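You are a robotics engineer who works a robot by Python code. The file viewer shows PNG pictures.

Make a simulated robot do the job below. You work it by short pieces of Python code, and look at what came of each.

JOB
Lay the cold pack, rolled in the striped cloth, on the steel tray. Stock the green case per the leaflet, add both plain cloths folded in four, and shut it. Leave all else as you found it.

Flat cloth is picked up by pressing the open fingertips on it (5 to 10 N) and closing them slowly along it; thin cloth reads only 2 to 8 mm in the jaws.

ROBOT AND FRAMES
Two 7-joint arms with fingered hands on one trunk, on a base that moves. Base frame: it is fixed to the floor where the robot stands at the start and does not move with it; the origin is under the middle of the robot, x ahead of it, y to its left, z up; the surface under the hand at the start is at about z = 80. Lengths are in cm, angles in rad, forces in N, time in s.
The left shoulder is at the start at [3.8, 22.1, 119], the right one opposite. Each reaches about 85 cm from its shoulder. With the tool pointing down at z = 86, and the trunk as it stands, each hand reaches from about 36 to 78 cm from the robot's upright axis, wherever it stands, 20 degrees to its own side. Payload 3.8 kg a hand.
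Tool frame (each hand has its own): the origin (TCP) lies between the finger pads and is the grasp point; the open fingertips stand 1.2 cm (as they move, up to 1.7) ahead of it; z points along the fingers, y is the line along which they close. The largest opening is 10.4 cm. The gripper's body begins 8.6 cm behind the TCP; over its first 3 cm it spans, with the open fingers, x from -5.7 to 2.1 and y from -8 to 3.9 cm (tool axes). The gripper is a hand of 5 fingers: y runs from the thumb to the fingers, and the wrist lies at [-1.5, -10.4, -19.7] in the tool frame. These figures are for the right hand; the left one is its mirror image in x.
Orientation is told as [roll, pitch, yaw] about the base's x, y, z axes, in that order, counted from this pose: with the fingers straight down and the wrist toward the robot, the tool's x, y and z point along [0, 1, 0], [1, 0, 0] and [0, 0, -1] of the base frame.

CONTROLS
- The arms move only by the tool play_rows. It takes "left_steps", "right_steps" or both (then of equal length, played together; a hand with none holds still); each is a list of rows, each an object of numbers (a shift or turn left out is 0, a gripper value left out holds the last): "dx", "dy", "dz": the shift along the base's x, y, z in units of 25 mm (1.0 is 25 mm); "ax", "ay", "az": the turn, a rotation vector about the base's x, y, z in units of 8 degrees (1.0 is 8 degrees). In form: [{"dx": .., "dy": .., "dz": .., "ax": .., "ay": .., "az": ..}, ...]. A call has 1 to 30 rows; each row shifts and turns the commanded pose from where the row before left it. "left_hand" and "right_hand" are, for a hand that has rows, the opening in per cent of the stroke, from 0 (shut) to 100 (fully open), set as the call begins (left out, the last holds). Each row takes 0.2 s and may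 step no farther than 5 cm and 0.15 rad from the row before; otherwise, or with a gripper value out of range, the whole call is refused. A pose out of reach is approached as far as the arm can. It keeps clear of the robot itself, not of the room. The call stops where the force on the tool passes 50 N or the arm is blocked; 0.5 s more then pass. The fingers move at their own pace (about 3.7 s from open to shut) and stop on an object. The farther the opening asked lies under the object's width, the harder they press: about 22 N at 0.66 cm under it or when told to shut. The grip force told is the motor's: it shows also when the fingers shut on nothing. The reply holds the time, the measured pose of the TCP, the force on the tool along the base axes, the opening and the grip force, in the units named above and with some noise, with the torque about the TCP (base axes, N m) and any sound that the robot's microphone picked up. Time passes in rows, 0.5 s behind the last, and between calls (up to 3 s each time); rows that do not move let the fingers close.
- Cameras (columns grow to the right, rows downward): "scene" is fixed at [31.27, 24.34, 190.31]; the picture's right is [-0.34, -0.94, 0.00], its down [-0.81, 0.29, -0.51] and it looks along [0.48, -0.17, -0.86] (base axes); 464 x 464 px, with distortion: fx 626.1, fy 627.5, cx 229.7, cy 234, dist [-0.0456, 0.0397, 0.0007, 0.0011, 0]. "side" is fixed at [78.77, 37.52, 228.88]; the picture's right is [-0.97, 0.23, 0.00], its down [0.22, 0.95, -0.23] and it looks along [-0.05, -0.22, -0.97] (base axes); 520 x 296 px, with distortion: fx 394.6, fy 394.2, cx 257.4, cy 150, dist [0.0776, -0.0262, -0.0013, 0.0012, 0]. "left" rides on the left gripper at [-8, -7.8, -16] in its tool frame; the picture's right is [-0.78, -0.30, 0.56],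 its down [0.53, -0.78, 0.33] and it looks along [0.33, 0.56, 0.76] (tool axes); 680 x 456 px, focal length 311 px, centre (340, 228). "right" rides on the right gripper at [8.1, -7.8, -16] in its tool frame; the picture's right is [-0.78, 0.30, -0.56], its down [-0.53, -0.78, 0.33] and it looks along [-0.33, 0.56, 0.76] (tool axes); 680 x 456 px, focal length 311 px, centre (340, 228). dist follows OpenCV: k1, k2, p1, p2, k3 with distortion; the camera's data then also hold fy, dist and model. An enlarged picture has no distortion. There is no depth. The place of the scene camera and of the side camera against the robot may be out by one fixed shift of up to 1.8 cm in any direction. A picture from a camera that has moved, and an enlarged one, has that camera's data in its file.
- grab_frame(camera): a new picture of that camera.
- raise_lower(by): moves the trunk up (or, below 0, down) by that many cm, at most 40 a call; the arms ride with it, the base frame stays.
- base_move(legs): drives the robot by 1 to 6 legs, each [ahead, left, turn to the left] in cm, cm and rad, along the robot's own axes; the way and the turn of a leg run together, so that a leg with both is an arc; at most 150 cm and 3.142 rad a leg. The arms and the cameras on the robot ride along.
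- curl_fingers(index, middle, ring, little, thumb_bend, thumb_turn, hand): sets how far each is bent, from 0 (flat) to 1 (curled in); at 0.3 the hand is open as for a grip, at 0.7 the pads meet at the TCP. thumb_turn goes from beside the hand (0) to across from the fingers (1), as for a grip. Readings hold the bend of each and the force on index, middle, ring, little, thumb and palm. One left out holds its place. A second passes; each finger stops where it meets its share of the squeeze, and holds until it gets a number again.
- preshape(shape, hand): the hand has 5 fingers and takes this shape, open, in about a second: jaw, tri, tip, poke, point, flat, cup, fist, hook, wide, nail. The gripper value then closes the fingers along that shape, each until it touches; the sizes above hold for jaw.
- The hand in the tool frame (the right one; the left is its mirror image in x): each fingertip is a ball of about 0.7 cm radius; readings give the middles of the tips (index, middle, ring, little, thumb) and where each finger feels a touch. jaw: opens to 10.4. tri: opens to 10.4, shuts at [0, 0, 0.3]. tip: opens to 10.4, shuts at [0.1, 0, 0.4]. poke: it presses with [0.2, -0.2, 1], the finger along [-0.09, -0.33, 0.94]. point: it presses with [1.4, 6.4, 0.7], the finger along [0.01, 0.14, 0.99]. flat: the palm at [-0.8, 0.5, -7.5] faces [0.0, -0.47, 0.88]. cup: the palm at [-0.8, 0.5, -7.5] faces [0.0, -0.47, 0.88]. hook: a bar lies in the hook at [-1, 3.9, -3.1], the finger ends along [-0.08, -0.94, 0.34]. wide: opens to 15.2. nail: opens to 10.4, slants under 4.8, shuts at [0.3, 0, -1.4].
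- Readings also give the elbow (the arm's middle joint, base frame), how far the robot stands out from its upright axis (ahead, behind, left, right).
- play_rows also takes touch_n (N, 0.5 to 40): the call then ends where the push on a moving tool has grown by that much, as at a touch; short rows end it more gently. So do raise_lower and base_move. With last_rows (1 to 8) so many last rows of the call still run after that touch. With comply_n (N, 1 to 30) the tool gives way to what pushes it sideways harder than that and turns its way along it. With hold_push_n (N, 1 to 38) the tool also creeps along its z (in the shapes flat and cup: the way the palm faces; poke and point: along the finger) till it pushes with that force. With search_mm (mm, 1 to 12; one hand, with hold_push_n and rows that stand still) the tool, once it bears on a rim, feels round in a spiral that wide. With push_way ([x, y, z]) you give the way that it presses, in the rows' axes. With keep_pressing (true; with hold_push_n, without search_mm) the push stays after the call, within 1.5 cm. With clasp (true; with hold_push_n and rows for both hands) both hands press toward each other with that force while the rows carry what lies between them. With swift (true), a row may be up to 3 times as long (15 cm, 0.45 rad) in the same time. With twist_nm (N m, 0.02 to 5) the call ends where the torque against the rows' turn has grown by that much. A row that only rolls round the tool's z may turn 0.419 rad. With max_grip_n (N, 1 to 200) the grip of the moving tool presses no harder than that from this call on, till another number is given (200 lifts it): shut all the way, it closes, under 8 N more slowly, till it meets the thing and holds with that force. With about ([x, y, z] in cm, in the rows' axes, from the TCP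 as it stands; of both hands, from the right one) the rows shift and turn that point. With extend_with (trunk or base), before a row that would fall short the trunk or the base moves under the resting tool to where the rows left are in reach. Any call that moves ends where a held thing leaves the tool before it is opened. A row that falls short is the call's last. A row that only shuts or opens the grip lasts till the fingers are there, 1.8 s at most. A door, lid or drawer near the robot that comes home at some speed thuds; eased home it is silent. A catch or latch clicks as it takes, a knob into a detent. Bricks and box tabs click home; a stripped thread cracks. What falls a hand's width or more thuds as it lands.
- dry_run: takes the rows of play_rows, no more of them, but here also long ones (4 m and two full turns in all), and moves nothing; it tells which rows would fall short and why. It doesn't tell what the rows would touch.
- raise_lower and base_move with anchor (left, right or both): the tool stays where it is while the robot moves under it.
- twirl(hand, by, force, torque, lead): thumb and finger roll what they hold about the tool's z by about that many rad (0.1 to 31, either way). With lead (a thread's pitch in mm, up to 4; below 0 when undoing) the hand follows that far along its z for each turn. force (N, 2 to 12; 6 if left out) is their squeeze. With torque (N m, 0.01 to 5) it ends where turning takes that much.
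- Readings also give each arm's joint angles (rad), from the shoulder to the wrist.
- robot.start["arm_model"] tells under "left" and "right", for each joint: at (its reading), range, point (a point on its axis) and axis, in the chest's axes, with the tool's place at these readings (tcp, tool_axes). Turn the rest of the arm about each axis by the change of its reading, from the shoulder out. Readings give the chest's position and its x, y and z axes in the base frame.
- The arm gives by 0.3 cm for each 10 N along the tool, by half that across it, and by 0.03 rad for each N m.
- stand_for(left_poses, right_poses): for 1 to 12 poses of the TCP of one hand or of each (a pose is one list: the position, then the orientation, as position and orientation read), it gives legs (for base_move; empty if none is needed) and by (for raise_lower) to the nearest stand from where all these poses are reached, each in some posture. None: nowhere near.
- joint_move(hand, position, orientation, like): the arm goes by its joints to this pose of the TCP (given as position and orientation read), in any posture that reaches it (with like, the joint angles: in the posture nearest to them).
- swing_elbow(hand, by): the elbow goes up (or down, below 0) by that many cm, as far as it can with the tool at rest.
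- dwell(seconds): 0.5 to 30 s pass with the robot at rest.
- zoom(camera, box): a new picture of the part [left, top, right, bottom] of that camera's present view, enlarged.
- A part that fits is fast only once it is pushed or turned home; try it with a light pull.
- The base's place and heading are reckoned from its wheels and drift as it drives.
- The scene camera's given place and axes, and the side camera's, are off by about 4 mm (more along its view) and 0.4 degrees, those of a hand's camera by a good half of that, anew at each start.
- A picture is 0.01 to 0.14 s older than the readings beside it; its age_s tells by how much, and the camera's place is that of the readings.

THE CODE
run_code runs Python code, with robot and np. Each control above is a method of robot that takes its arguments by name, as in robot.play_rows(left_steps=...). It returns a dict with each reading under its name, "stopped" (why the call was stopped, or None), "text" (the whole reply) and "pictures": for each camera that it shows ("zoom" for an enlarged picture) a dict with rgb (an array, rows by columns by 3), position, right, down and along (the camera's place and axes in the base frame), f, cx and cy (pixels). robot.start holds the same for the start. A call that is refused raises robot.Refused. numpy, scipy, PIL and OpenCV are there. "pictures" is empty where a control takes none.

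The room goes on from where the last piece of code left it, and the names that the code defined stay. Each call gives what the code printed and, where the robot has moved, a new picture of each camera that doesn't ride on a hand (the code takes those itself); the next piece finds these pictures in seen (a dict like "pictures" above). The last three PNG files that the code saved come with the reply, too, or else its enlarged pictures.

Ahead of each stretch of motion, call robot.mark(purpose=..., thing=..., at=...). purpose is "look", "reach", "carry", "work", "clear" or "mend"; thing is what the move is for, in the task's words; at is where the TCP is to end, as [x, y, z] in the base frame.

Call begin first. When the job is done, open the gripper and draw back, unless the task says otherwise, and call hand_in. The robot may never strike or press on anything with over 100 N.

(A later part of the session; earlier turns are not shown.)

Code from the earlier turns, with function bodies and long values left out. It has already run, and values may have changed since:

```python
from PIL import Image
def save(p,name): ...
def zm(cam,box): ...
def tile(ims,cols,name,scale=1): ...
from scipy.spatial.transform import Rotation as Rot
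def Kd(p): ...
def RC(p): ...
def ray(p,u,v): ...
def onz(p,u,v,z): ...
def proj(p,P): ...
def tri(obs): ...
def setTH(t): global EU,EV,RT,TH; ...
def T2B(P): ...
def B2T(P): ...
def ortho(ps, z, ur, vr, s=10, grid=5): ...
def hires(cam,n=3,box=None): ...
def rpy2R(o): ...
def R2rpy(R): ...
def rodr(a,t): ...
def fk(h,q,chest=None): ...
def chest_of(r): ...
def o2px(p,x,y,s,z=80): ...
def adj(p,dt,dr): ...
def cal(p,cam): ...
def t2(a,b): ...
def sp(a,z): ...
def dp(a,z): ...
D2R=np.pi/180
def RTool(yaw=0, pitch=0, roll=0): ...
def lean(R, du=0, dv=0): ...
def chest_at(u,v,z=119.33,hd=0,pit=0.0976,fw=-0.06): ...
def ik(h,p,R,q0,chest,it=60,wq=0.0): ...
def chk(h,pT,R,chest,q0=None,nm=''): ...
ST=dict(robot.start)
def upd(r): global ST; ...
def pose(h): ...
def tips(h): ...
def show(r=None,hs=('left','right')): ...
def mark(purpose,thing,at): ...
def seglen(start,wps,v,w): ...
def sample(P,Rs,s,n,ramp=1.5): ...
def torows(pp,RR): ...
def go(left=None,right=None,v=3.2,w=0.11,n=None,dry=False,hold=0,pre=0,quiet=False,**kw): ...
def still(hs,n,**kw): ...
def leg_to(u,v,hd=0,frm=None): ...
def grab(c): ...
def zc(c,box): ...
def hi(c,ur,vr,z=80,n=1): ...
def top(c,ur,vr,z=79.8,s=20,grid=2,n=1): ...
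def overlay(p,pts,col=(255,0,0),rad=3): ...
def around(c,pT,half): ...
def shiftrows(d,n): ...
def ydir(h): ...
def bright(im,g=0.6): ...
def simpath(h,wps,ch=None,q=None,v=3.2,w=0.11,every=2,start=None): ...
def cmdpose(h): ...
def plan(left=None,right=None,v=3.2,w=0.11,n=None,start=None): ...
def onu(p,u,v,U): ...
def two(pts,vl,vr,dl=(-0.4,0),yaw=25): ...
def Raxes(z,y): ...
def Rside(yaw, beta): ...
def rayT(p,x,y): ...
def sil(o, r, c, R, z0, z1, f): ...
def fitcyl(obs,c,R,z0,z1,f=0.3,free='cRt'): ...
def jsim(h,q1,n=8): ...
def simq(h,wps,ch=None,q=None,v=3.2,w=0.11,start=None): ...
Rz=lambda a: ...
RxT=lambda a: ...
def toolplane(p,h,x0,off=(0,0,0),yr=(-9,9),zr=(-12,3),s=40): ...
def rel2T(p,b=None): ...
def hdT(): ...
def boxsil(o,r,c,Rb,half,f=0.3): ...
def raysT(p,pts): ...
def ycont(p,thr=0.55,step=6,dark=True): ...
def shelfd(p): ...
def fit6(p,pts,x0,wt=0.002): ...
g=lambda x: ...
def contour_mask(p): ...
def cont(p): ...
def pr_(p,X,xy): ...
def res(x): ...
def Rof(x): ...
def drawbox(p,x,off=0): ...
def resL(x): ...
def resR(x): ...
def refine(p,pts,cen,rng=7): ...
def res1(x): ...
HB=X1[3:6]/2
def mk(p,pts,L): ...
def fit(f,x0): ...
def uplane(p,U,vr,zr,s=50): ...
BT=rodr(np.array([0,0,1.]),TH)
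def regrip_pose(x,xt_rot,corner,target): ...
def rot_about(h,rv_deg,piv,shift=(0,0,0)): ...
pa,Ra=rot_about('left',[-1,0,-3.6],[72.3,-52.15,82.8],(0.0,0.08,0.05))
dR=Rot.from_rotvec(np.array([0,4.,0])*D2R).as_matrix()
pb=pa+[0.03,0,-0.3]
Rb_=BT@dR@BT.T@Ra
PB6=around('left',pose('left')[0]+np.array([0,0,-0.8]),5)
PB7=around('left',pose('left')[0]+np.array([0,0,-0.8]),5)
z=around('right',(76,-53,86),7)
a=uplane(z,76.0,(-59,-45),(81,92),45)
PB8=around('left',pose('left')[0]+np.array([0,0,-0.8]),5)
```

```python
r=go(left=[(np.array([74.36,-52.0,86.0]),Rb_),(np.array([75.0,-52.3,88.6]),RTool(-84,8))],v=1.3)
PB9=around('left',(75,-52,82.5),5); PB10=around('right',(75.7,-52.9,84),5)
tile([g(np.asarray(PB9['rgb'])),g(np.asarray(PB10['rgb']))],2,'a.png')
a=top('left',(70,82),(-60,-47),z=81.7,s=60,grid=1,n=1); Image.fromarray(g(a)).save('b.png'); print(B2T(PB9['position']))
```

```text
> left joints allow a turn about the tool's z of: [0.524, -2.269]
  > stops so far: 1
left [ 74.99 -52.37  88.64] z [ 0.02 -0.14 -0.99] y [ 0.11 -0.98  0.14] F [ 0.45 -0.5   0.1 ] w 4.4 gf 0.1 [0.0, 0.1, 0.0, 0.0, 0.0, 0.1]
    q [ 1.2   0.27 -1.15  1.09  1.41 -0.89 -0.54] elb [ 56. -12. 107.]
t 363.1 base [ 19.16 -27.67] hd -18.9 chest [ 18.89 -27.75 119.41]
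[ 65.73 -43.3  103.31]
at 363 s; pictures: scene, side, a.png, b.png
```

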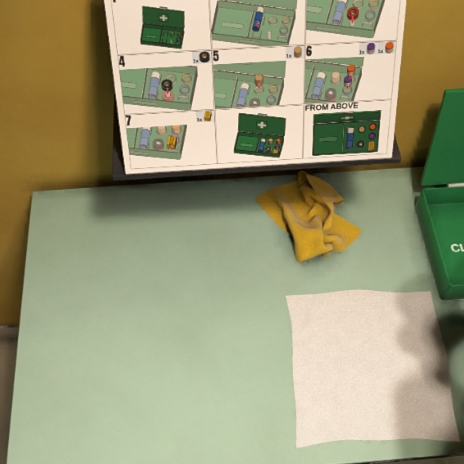

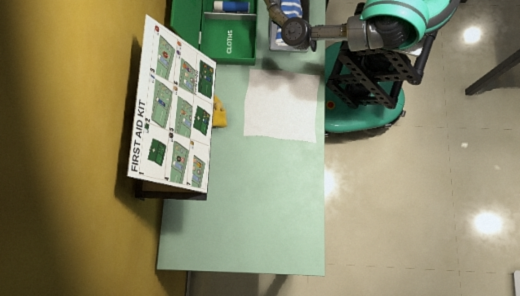

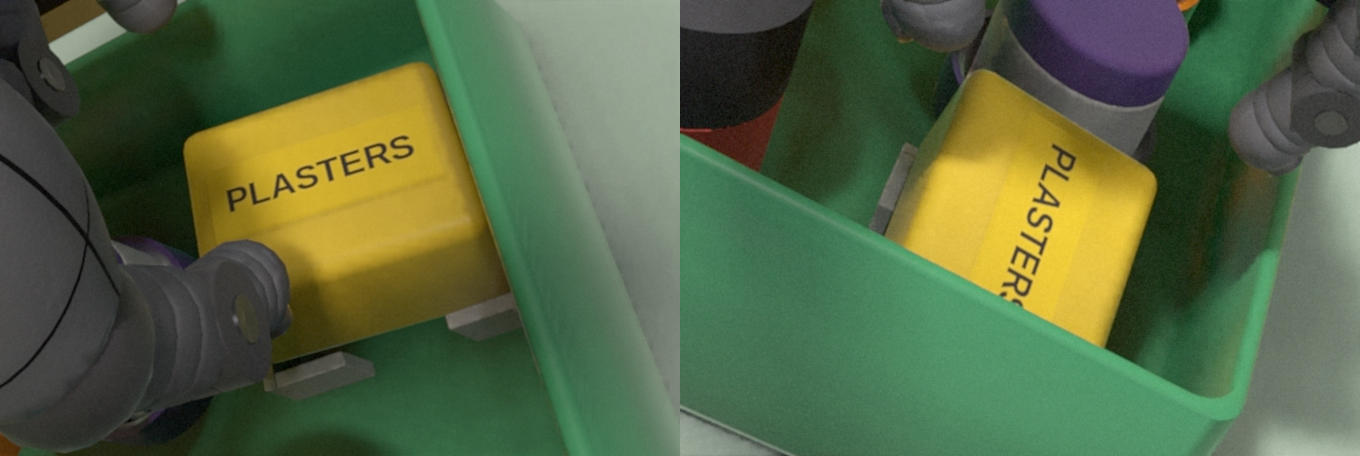

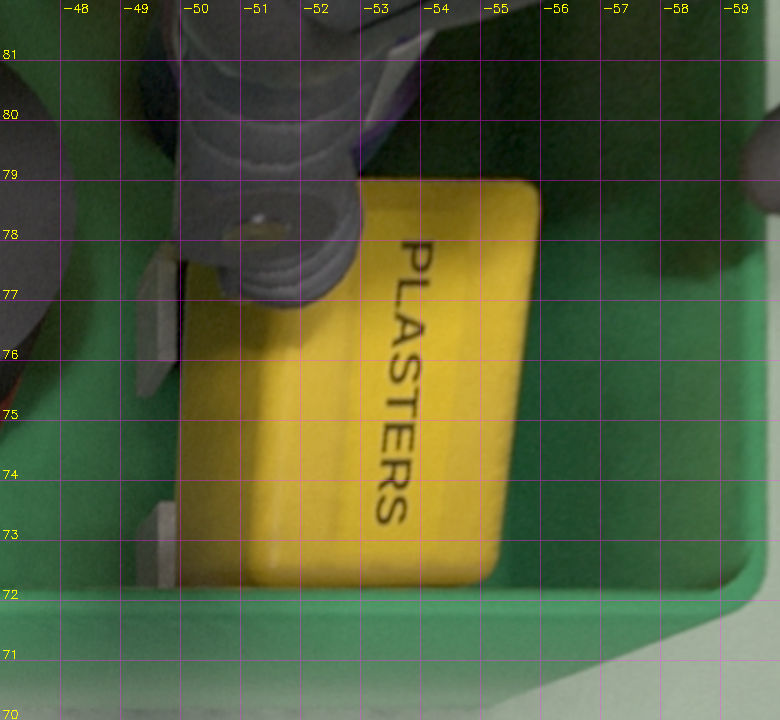

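```python
L9={'P':(236,198),'L':(259,192),'A':(281,184),'S':(305,177),'T':(328,170),'E':(352,163),'R':(377,156),'s':(402,148)}
c9=cont(PB9); k=((c9[:,1]<225)&(c9[:,0]<428))|((c9[:,0]>300)&(c9[:,0]<440)&(c9[:,1]>310)); c9=c9[k]
f9=mk(PB9,c9,L9); x9=fit(f9,[74.5,-52,82.9,0.1,-13,0.1])
L10={'P':(380,155),'L':(374,175),'A':(366,195),'S':(359,215),'T':(353,236),'E':(344,258),'R':(336,281)}
c10=cont(PB10); k=((c10[:,1]<0.55*c10[:,0]+95)&((c10[:,0]>300)|(c10[:,1]>110)))&(c10[:,1]<0.5*c10[:,0]+120); c10=c10[k]
f10=mk(PB10,c10,L10); x10=fit(f10,[75.5,-52.8,83.1,0.1,-13,0.1])
for x in (x9,x10):
    print([ (x[:3]+Rof(x)@(HB*[sx,sy,-1])).round(2) for sx in(-1,1) for sy in(1,-1)])
zz=around('left',(77.4,-50,81.6),1.6)
tile([drawbox(PB9,x9),drawbox(PB10,x10),g(g(np.asarray(zz['rgb'])))],2,'a.png')
```

```text
[ 74.63 -52.04  83.03   5.83 -14.9    1.66] rms 0.008
[ 75.87 -53.01  82.78   2.54 -14.92  -0.52] rms 0.056
[array([ 72.36, -49.95,  80.8 ]), array([ 72.52, -53.86,  80.43]), array([ 77.66, -49.86,  82.22]), array([ 77.82, -53.78,  81.85])]
[array([ 73.68, -50.92,  80.45]), array([ 73.67, -54.86,  80.27]), array([ 78.99, -51.  ,  81.86]), array([ 78.98, -54.94,  81.68])]
at 363 s; pictures: a.png
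```

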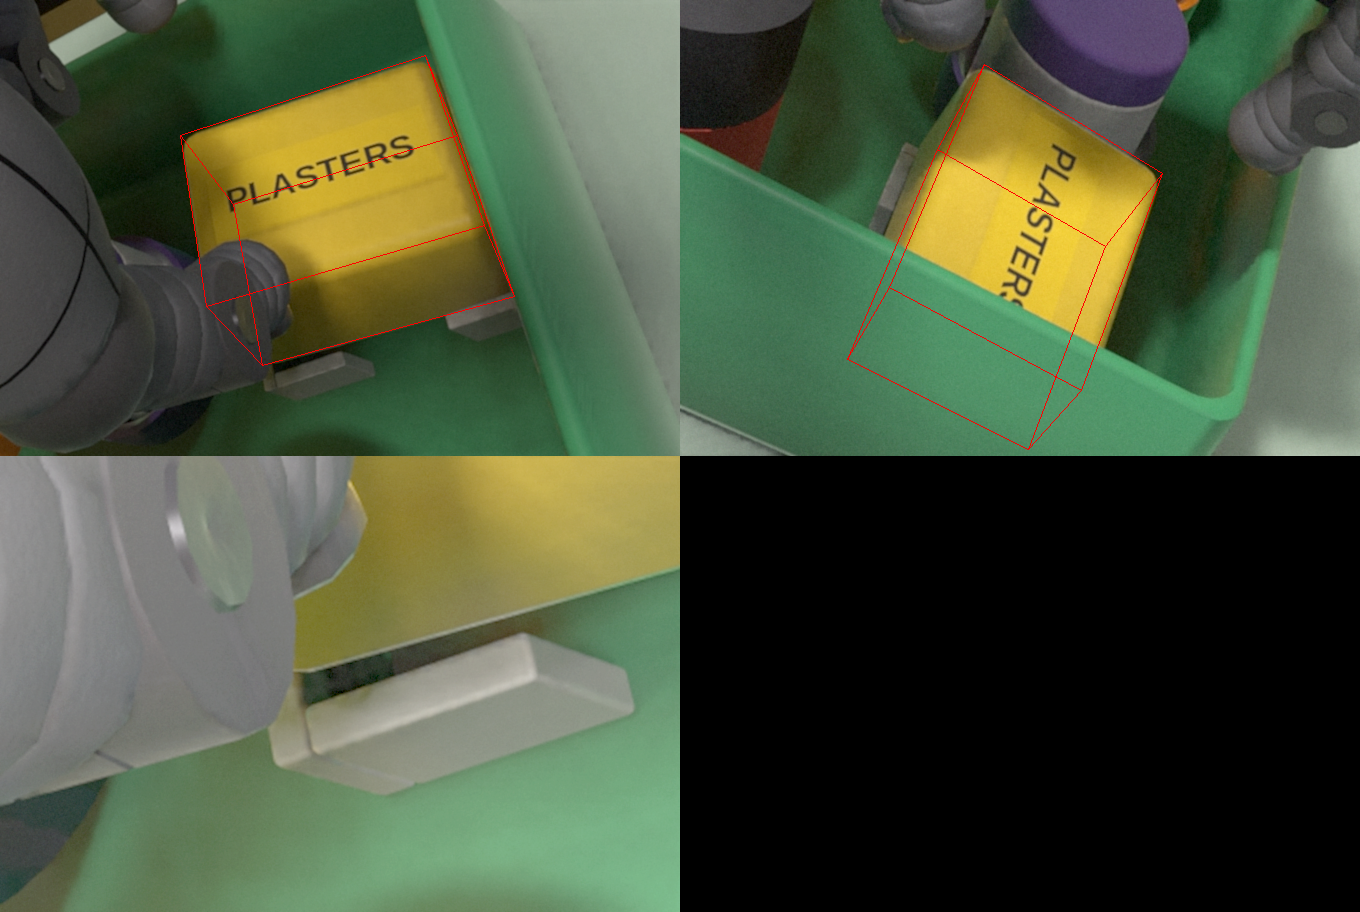

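```python
RV=RTool(-90,2)
mark('mend','plasters box, press it home',(77.3,-52.0,84.6))
r=go(left=[((76.8,-52.1,88.2),RTool(-88,4)),((77.35,-52.05,87.0),RV)],n=4,hold=3,left_hand=0,max_grip_n=6,quiet=True); print(tips('left'),ST['left_grip_width'])
r=go(left=[((77.35,-52.05,85.2),RV)],v=0.35,touch_n=2.5)
PB11=around('right',(76.5,-52.9,85),5); PB12=around('left',(75.5,-52,83.5),5)
tile([g(np.asarray(PB12['rgb'])),g(np.asarray(PB11['rgb']))],2,'a.png')
```

```text
[[ 77.18 -52.41  86.66]
 [ 78.29 -51.43  91.7 ]
 [ 79.9  -51.09  92.49]
 [ 81.   -50.89  93.13]
 [ 77.42 -50.86  86.63]] 0.37
STOPPED: stopped in row 3 (left hand): the force on the tool changed by as much as was asked; the commanded pose now lies on the row's line, as far along as the tool got
  > left joints allow a turn about the tool's z of: [0.175, -2.094]
  > stops so far: 1
  > stopped in row 3 (left hand): the force on the tool changed by as much as was asked; the commanded pose now lies on the row's line, as far along as the tool got
left [ 77.4  -52.05  86.7 ] z [-0.01 -0.04 -1.  ] y [-0.   -1.    0.04] F [ 0.08 -0.29  0.2 ] w 0.0 gf 6.1 [0.0, 0.0, 0.0, 0.1, 0.1, 0.0]
    q [ 1.28  0.07 -1.11  0.68  1.51 -1.03 -0.86] elb [ 56. -18. 109.]
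t 366.1 base [ 19.16 -27.67] hd -18.9 chest [ 18.89 -27.74 119.41]
at 366 s; pictures: scene, side, a.png
```

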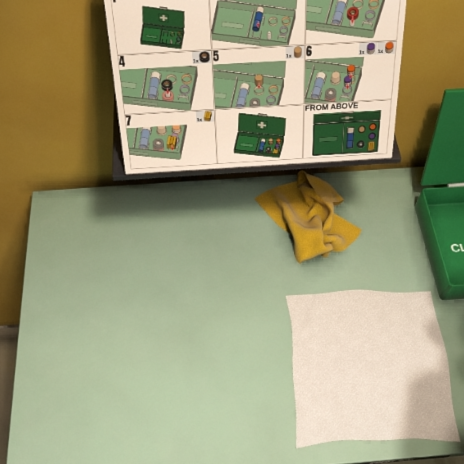

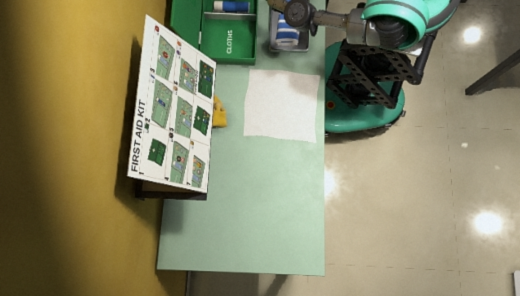

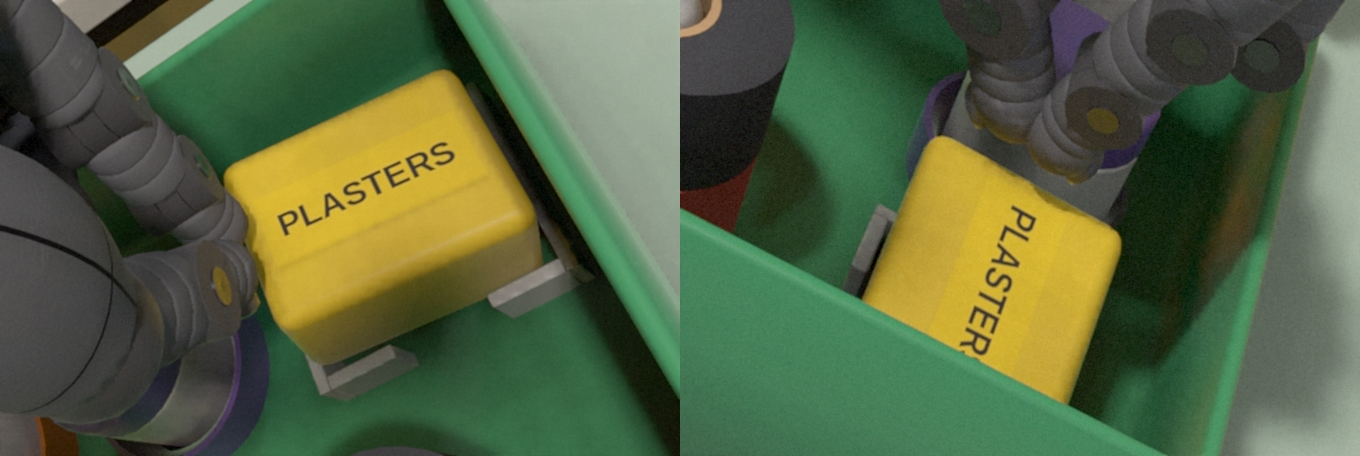

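```python
a=top('left',(70.5,79.5),(-56.5,-48.5),z=81.7,s=100,grid=1,n=1); Image.fromarray(g(a)).save('a.png'); print(B2T(PB12['position']),tips('left'))
L12={'P':(288,223),'L':(309,213),'A':(330,203),'S':(352,194),'T':(373,184),'E':(396,174),'R':(419,164),'s':(443,154)}
c12=cont(PB12); k=((c12[:,0]>262)&(c12[:,1]<250))|((c12[:,0]>330)&(c12[:,0]<478))|((c12[:,0]>275)&(c12[:,0]<330)&(c12[:,1]>325)); c12=c12[k]
f12=mk(PB12,c12,L12); x12=fit(f12,[74.5,-52,82.9,0.1,-13,0.1])
xj=fit(lambda x:np.r_[f12(x),f9(x,x[6:9]),0.3*x[6:9]],list(x12)+[0.01]*3)
for x in (x12,xj): print([ (x[:3]+Rof(x)@(HB*[sx,sy,-1])).round(2) for sx in(-1,1) for sy in(1,-1)])
Image.fromarray(drawbox(PB12,xj)).save('b.png')
```

```text
[ 69.36 -43.57 102.4 ] [[ 77.08 -52.31  86.4 ]
 [ 78.4  -51.49  91.99]
 [ 79.82 -51.08  92.71]
 [ 81.02 -51.02  93.25]
 [ 77.42 -51.23  86.32]]
[ 74.82 -52.03  82.79  -1.1  -14.79   0.64] rms 0.169
[ 74.81 -52.03  82.74   1.13 -13.93   0.41  -0.38   0.15   0.59] rms 0.135
[array([ 72.6 , -50.13,  80.34]), array([ 72.63, -54.07,  80.42]), array([ 77.91, -50.06,  81.74]), array([ 77.94, -54.  ,  81.82])]
[array([ 72.55, -50.04,  80.4 ]), array([ 72.59, -53.98,  80.33]), array([ 77.88, -50.02,  81.72]), array([ 77.92, -53.96,  81.65])]
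at 367 s; pictures: a.png, b.png
```

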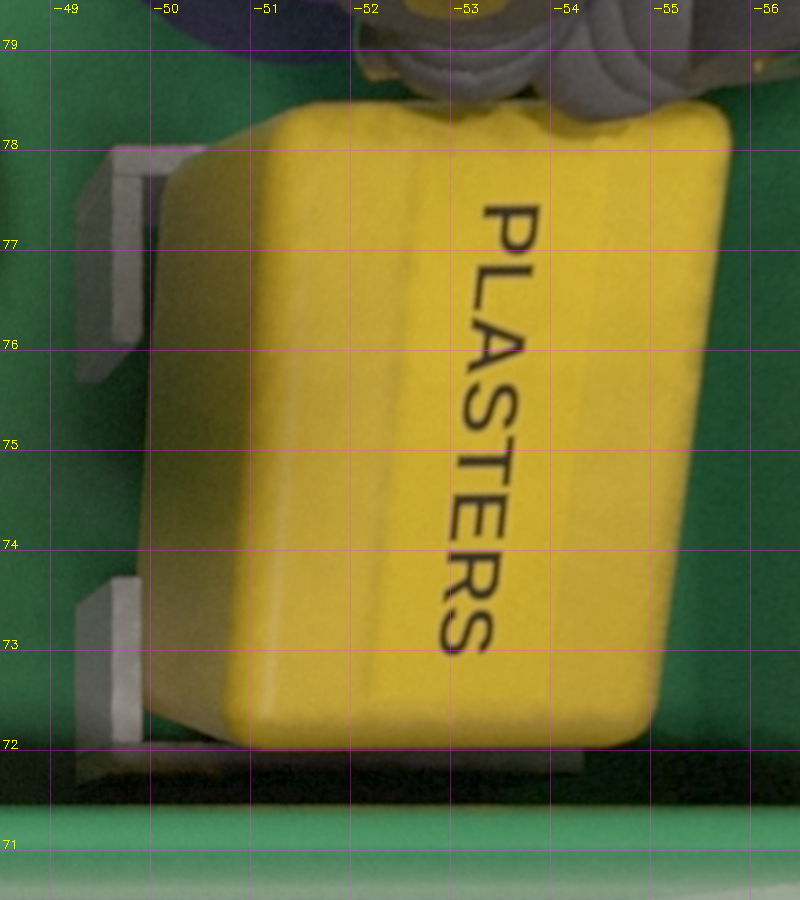

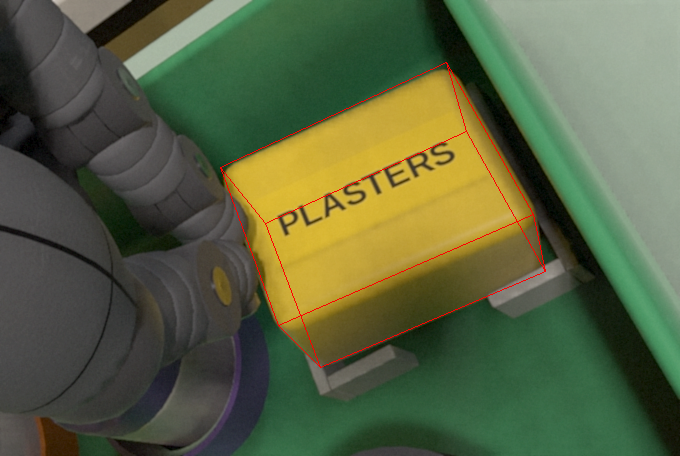

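```python
r=go(left=[((77.65,-52.2,86.3),RV),((77.65,-52.2,85.3),RV)],v=0.3,touch_n=2.5); print(tips('left'))
rows=[{}]+shiftrows((-0.45,0,0),4)+[{}]*2
r=upd(robot.play_rows(left_steps=rows,hold_push_n=5)); show(r,['left'])
PB11=around('right',(76.5,-52.9,85),5); PB13=around('left',(75.5,-52,83.5),5)
tile([g(np.asarray(PB13['rgb'])),g(np.asarray(PB11['rgb']))],2,'a.png')
a=top('left',(70.5,79.5),(-56.5,-48.5),z=81.7,s=70,grid=1,n=1); Image.fromarray(g(a)).save('b.png')
```

```text
STOPPED: stopped in row 5 (left hand): the force on the tool changed by as much as was asked; the commanded pose now lies on the row's line, as far along as the tool got
  > left joints allow a turn about the tool's z of: [0.0, -2.094]
  > stops so far: 1
  > stopped in row 5 (left hand): the force on the tool changed by as much as was asked; the commanded pose now lies on the row's line, as far along as the tool got
left [ 77.58 -52.23  86.31] z [ 0.   -0.04 -1.  ] y [-0.   -1.    0.04] F [ 0.48 -0.59  1.4 ] w 0.0 gf 2.5 [0.0, 0.1, 0.0, 0.0, 0.1, 0.1]
    q [ 1.28  0.06 -1.11  0.65  1.51 -1.02 -0.88] elb [ 56. -18. 109.]
t 368.0 base [ 19.16 -27.67] hd -18.9 chest [ 18.87 -27.75 119.41]
[[ 77.46 -52.69  85.92]
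 [ 78.53 -51.66  91.6 ]
 [ 80.06 -51.41  92.42]
 [ 81.23 -51.28  92.96]
 [ 77.69 -51.51  86.01]]
  > left joints allow a turn about the tool's z of: [0.175, -2.094]
  > stops so far: 1
left [ 77.27 -52.1   85.96] z [ 0.   -0.03 -1.  ] y [-0.   -1.    0.03] F [ 2.15 -0.65  1.3 ] w 0.0 gf 6.1 [0.1, 0.0, 0.1, 0.1, 0.0, 0.0]
    q [ 1.27  0.07 -1.12  0.68  1.5  -1.02 -0.86] elb [ 56. -18. 109.]
t 369.7 base [ 19.16 -27.67] hd -18.9 chest [ 18.93 -27.74 119.41]
at 370 s; pictures: scene, side, a.png, b.png
```

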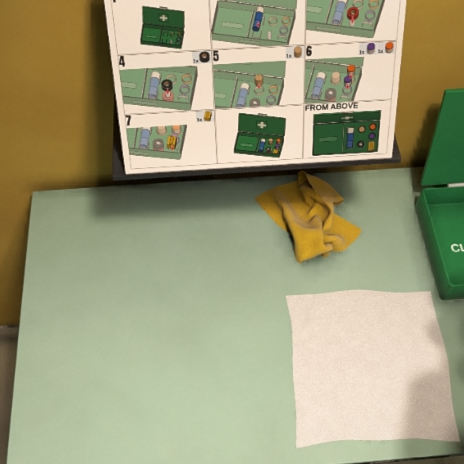

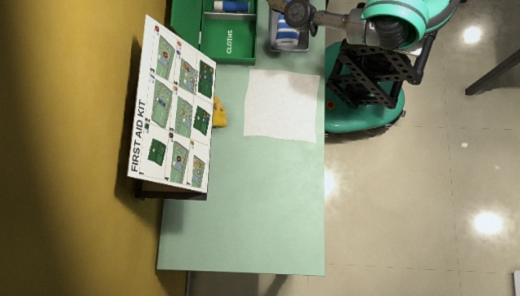

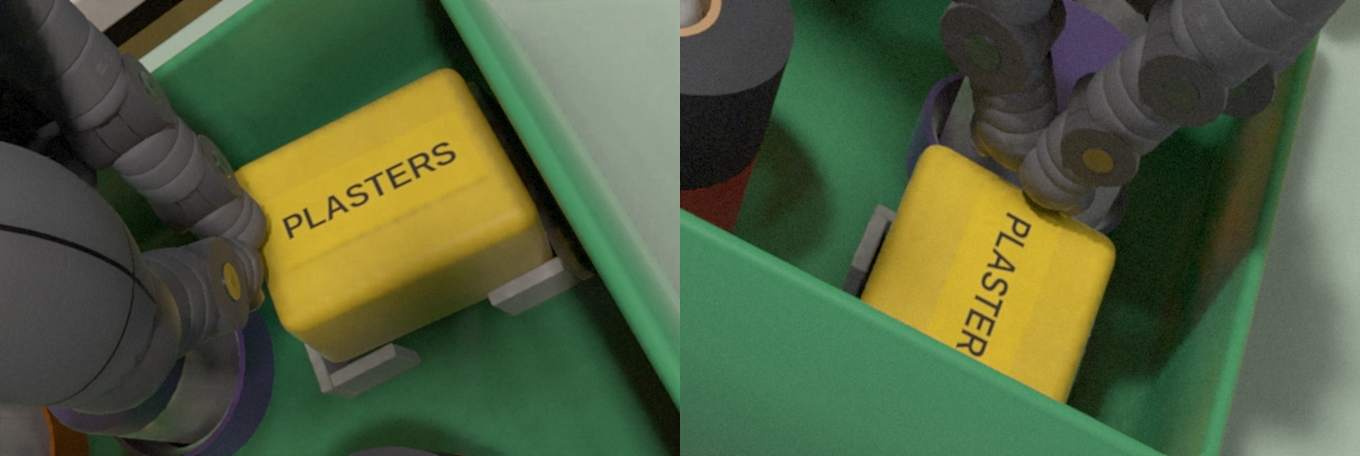

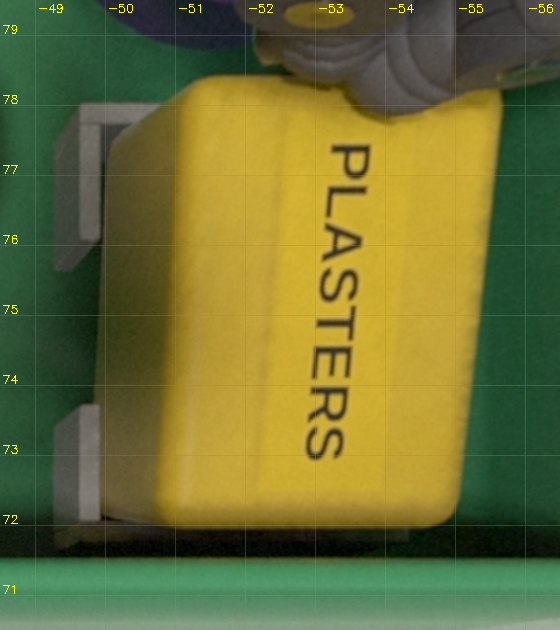

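```python
r=go(left=[((77.3,-52.1,85.6),RV),((77.35,-52.1,84.4),RV)],v=0.3,touch_n=7)
PB11=around('right',(76.5,-52.9,85),5); PB13=around('left',(75.5,-52,83.5),5)
tile([g(np.asarray(PB13['rgb'])),g(np.asarray(PB11['rgb']))],2,'a.png')
a=top('left',(70.5,79.5),(-56.5,-48.5),z=81.7,s=70,grid=1,n=1); Image.fromarray(g(a)).save('b.png')
```

```text
STOPPED: stopped in row 7 (left hand): the force on the tool changed by as much as was asked; the commanded pose now lies on the row's line, as far along as the tool got
  > left joints allow a turn about the tool's z of: [0.0, -2.094]
  > stops so far: 1
  > stopped in row 7 (left hand): the force on the tool changed by as much as was asked; the commanded pose now lies on the row's line, as far along as the tool got
left [ 77.44 -52.18  85.03] z [ 0.01 -0.04 -1.  ] y [-0.   -1.    0.04] F [ 3.98 -0.13  1.9 ] w 0.0 gf 6.3 [0.0, 0.0, 0.0, 0.0, 0.0, 0.0]
    q [ 1.26  0.05 -1.1   0.64  1.5  -1.   -0.9 ] elb [ 55. -18. 109.]
t 371.7 base [ 19.16 -27.67] hd -18.9 chest [ 18.91 -27.72 119.41]
at 372 s; pictures: scene, side, a.png, b.png
```

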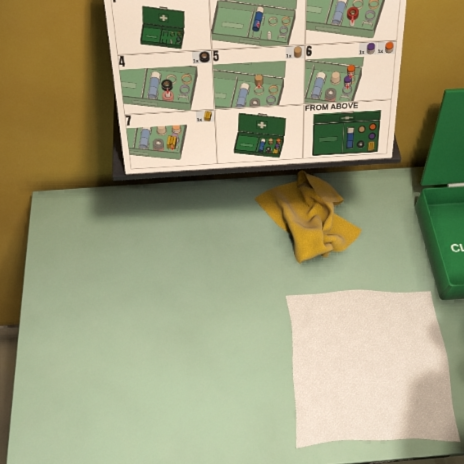

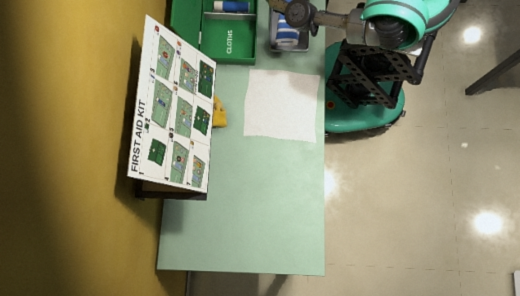

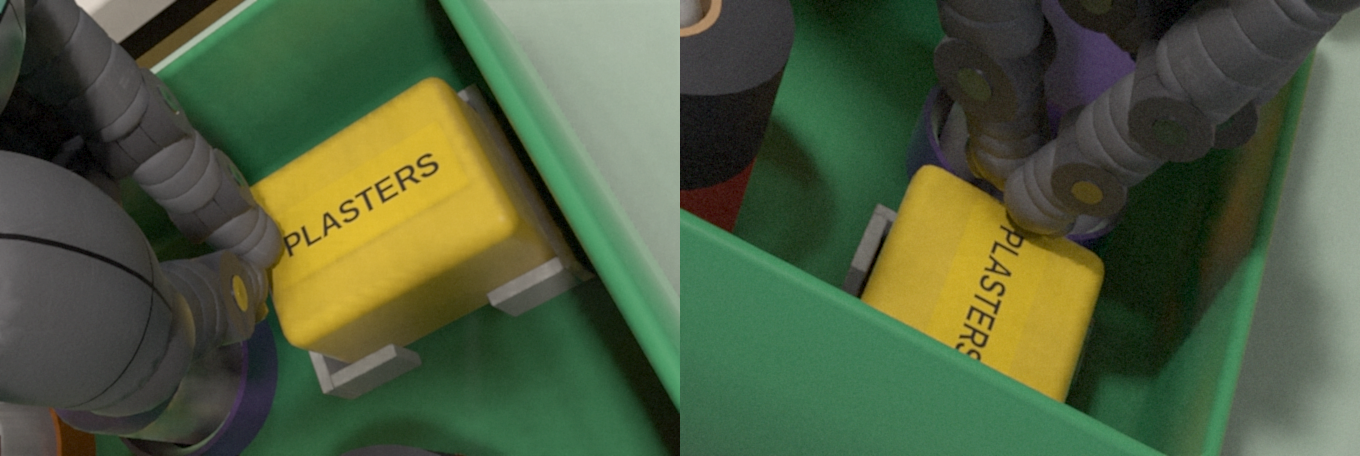

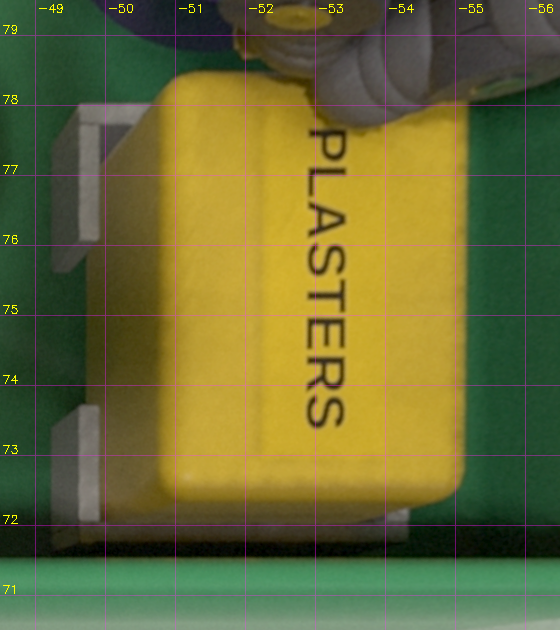

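```python
pl_=rel2T((44,12.5,93)); pr_=rel2T((44,-12.5,93)); print(pl_,pr_)
mark('clear','plasters box',pl_)
r=go(left=[((77.4,-52.0,89.5),RV)],v=2.4,quiet=True,left_hand=40)
a=top('right',(68,96),(-60,-30),z=84.5,s=26,grid=0,n=2); b=top('left',(68,96),(-60,-30),z=84.2,s=26,grid=0,n=2); tile([g(a),g(b)],2,'a.png')
wl=[((75,-46,93),RTool(-76,2)),(pl_,RTool(hdT()-7,0))]; wr=[(pr_,RTool(hdT()+3,0))]
Q,E,dq,PP=simq('left',wl); print(Q[-1],E,dq)
r=go(left=wl,right=wr,w=0.13)
mark('reach','white cloth',(60,15,81))
r=upd(robot.base_move(legs=[leg_to(17.5,3.3,0)])); show(r)
r=upd(robot.preshape(shape='jaw',hand='left')); r=upd(robot.preshape(shape='jaw',hand='right'))
a=top('scene',(42,80),(-16,22),z=79.9,s=20,grid=2,n=2); b=top('side',(42,80),(-16,22),z=79.9,s=20,grid=2,n=2)
c=top('left',(42,80),(-16,22),z=79.9,s=20,grid=2,n=2); d=top('right',(42,80),(-16,22),z=80.1,s=20,grid=2,n=2); tile([a,b,c,d],2,'b.png')
```

```text
[ 64.84 -30.06  93.  ] [ 56.76 -53.72  93.  ]
[ 1.04  0.98 -1.14  2.28  0.68 -1.4   1.09] 1.0435942868294925e-05 0.27394190998253765
  > left joints allow a turn about the tool's z of: [4.014, -1.745]
  > right joints allow a turn about the tool's z of: [1.745, -4.014]
  > stops so far: 1
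left [ 64.77 -30.14  93.08] z [-0.   -0.01 -1.  ] y [ 0.9  -0.43  0.  ] F [ 0.5  -0.69  0.2 ] w 4.18 gf 0.0 [0.0, 0.1, 0.0, 0.0, 0.1, 0.1]
    q [ 1.04  0.99 -1.14  2.29  0.69 -1.39  1.1 ] elb [ 52.   8. 109.]
right [ 56.76 -53.76  93.02] z [ 0. -0. -1.] y [ 0.96 -0.27  0.  ] F [ 0.05 -0.19 -0.1 ] w 7.92 gf 0.1 [0.1, 0.0, 0.0, 0.0, 0.0, 0.0]
    q [ 0.79  0.84 -0.88  2.27  0.55 -1.56  1.02] elb [ 23. -74. 104.]
t 375.6 base [ 19.16 -27.67] hd -18.9 chest [ 18.87 -27.72 119.42]
  > stops so far: 1
left [61.75 15.16 93.06] z [-0.01 -0.   -1.  ] y [ 0.99 -0.12 -0.  ] F [0.8  0.12 0.  ] w 4.18 gf 0.1 [0.0, 0.0, 0.0, 0.0, 0.1, 0.0]
    q [ 1.05  0.99 -1.14  2.28  0.69 -1.4   1.09] elb [ 37.  47. 109.]
right [61.8  -9.85 93.03] z [ 0.   -0.01 -1.  ] y [1.   0.06 0.  ] F [ 0.19  0.05 -0.2 ] w 7.92 gf 0.1 [0.0, 0.1, 0.0, 0.0, 0.0, 0.0]
    q [ 0.79  0.84 -0.88  2.27  0.55 -1.56  1.02] elb [ 36. -40. 104.]
t 378.4 base [17.63  2.67] hd 0.1 chest [ 17.51   2.55 119.38]
at 382 s; pictures: scene, side, a.png, b.png
```

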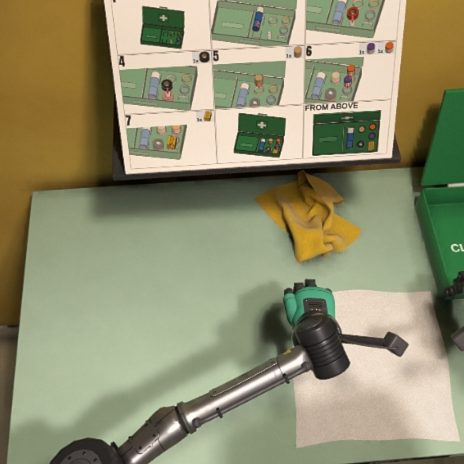

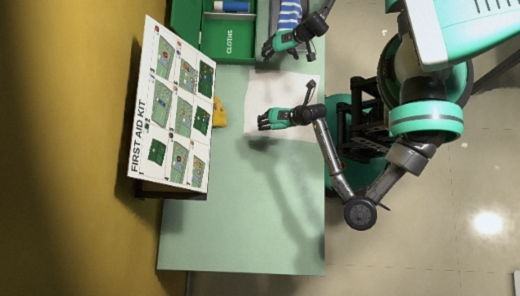

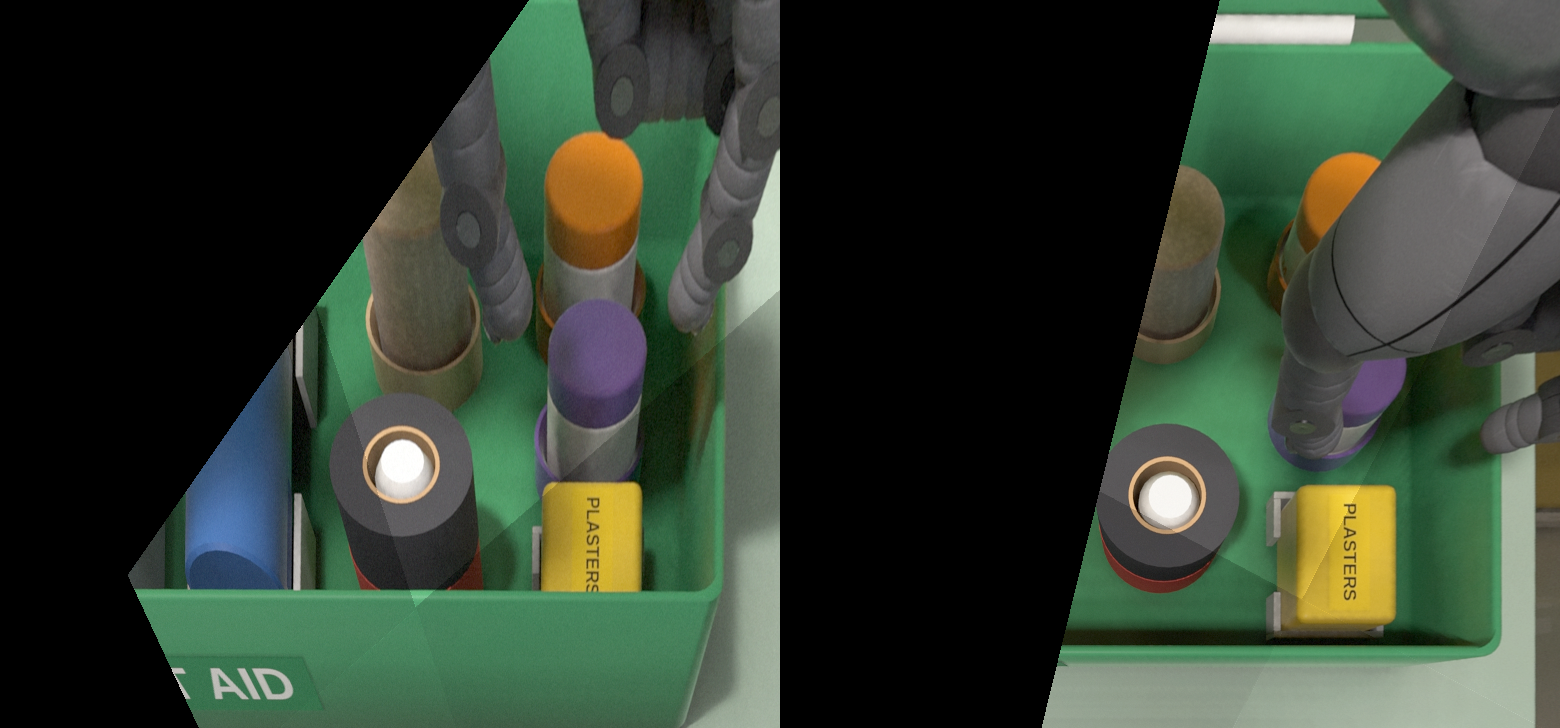

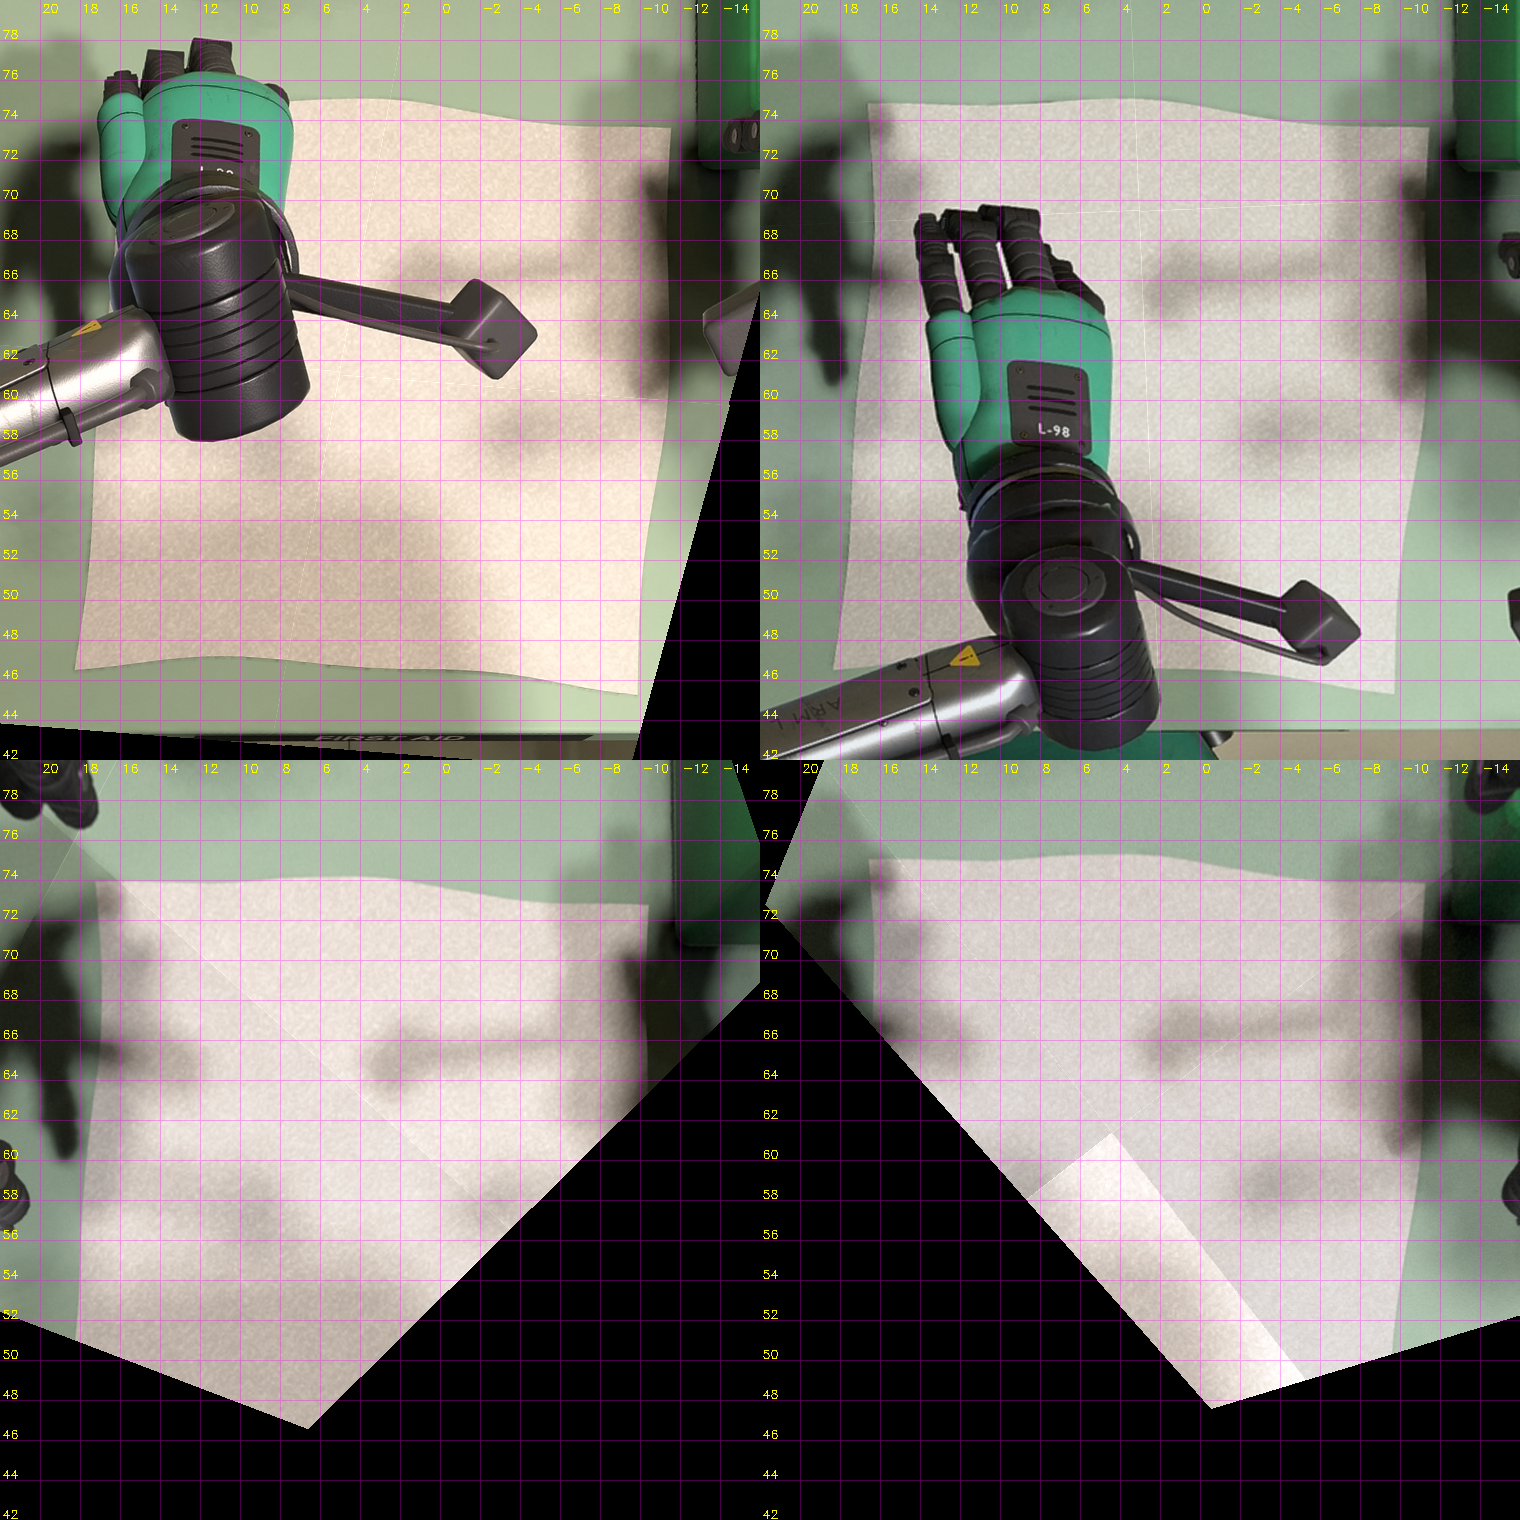

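```python
RL0=RTool(-6,0); RR0=RTool(0,0)
mark('reach','white cloth, middle line',(59.9,3,81))
r=go(left=[((60.0,15.0,85),RL0),((59.9,15.0,81.5),RL0)],right=[((60.0,-8.8,85),RR0),((59.9,-8.8,81.7),RR0)],left_hand=70,right_hand=70,v=2.4,quiet=True)
r=still(['left','right'],5,hold_push_n=8); print(tips('left'),tips('right'))
mark('work','white cloth, first fold',(59.9,3,81))
r=still(['left','right'],14,hold_push_n=8,left_hand=0,right_hand=0,max_grip_n=7); print(tips('left'),tips('right'))
a=top('side',(42,80),(-16,22),z=79.9,s=20,grid=2,n=2); pl=grab('left'); pr=grab('right'); tile([a,np.vstack([pl['rgb'],pr['rgb']])],2,'a.png')
```

```text
> left joints allow a turn about the tool's z of: [4.014, -1.047]
  > right joints allow a turn about the tool's z of: [0.873, -4.014]
  > stops so far: 1
left [59.77 14.94 80.95] z [-0. -0. -1.] y [ 0.99 -0.11 -0.  ] F [ 0.06 -0.6   7.1 ] w 6.63 gf 1.6 [0.1, 0.1, 0.1, 0.0, 0.1, 0.1]
    q [ 0.84  0.96 -1.31  2.17  0.35 -1.2   1.22] elb [ 35.  47. 106.]
right [59.83 -8.73 81.09] z [-0.  0. -1.] y [1. 0. 0.] F [-0.54  0.06  9.4 ] w 6.29 gf 2.7 [0.0, 0.0, 0.0, 0.1, 0.1, 0.0]
    q [ 0.58  0.8  -1.04  2.15  0.23 -1.37  1.15] elb [ 33. -39. 100.]
t 385.7 base [17.64  2.64] hd -0.1 chest [ 17.35   2.43 119.37]
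[[63.55 13.95 80.59]
 [63.86 15.57 80.56]
 [63.6  17.19 80.97]
 [63.81 18.72 82.14]
 [55.73 15.49 80.65]] [[ 63.7   -8.18  80.73]
 [ 63.74  -9.82  80.74]
 [ 63.58 -11.49  81.1 ]
 [ 63.76 -12.96  82.28]
 [ 56.13  -8.72  80.87]]
  > left joints allow a turn about the tool's z of: [4.014, -1.047]
  > right joints allow a turn about the tool's z of: [0.873, -4.014]
  > stops so far: 1
left [59.88 14.89 80.83] z [ 0.01 -0.01 -1.  ] y [ 0.99 -0.11  0.01] F [ 1.07 -0.84  8.8 ] w 1.99 gf 7.6 [0.0, 0.1, 0.0, 0.0, 0.4, 0.0]
    q [ 0.83  0.96 -1.31  2.17  0.34 -1.19  1.23] elb [ 35.  47. 105.]
right [59.95 -8.73 80.94] z [ 0.01  0.   -1.  ] y [1.   0.   0.01] F [1.48 1.03 8.9 ] w 1.55 gf 6.9 [0.0, 0.0, 0.0, 0.1, 0.0, 0.0]
    q [ 0.58  0.8  -1.04  2.15  0.22 -1.36  1.15] elb [ 33. -39. 100.]
t 389.1 base [17.64  2.64] hd 0.1 chest [ 17.4    2.43 119.37]
[[61.22 14.15 80.58]
 [61.51 15.77 80.56]
 [61.39 17.57 80.81]
 [61.77 19.07 82.08]
 [58.81 14.89 80.74]] [[ 61.06  -8.11  80.78]
 [ 60.99  -9.84  80.75]
 [ 60.99 -11.42  80.96]
 [ 61.14 -13.03  82.13]
 [ 59.11  -8.56  80.86]]
at 390 s; pictures: scene, side, a.png
```

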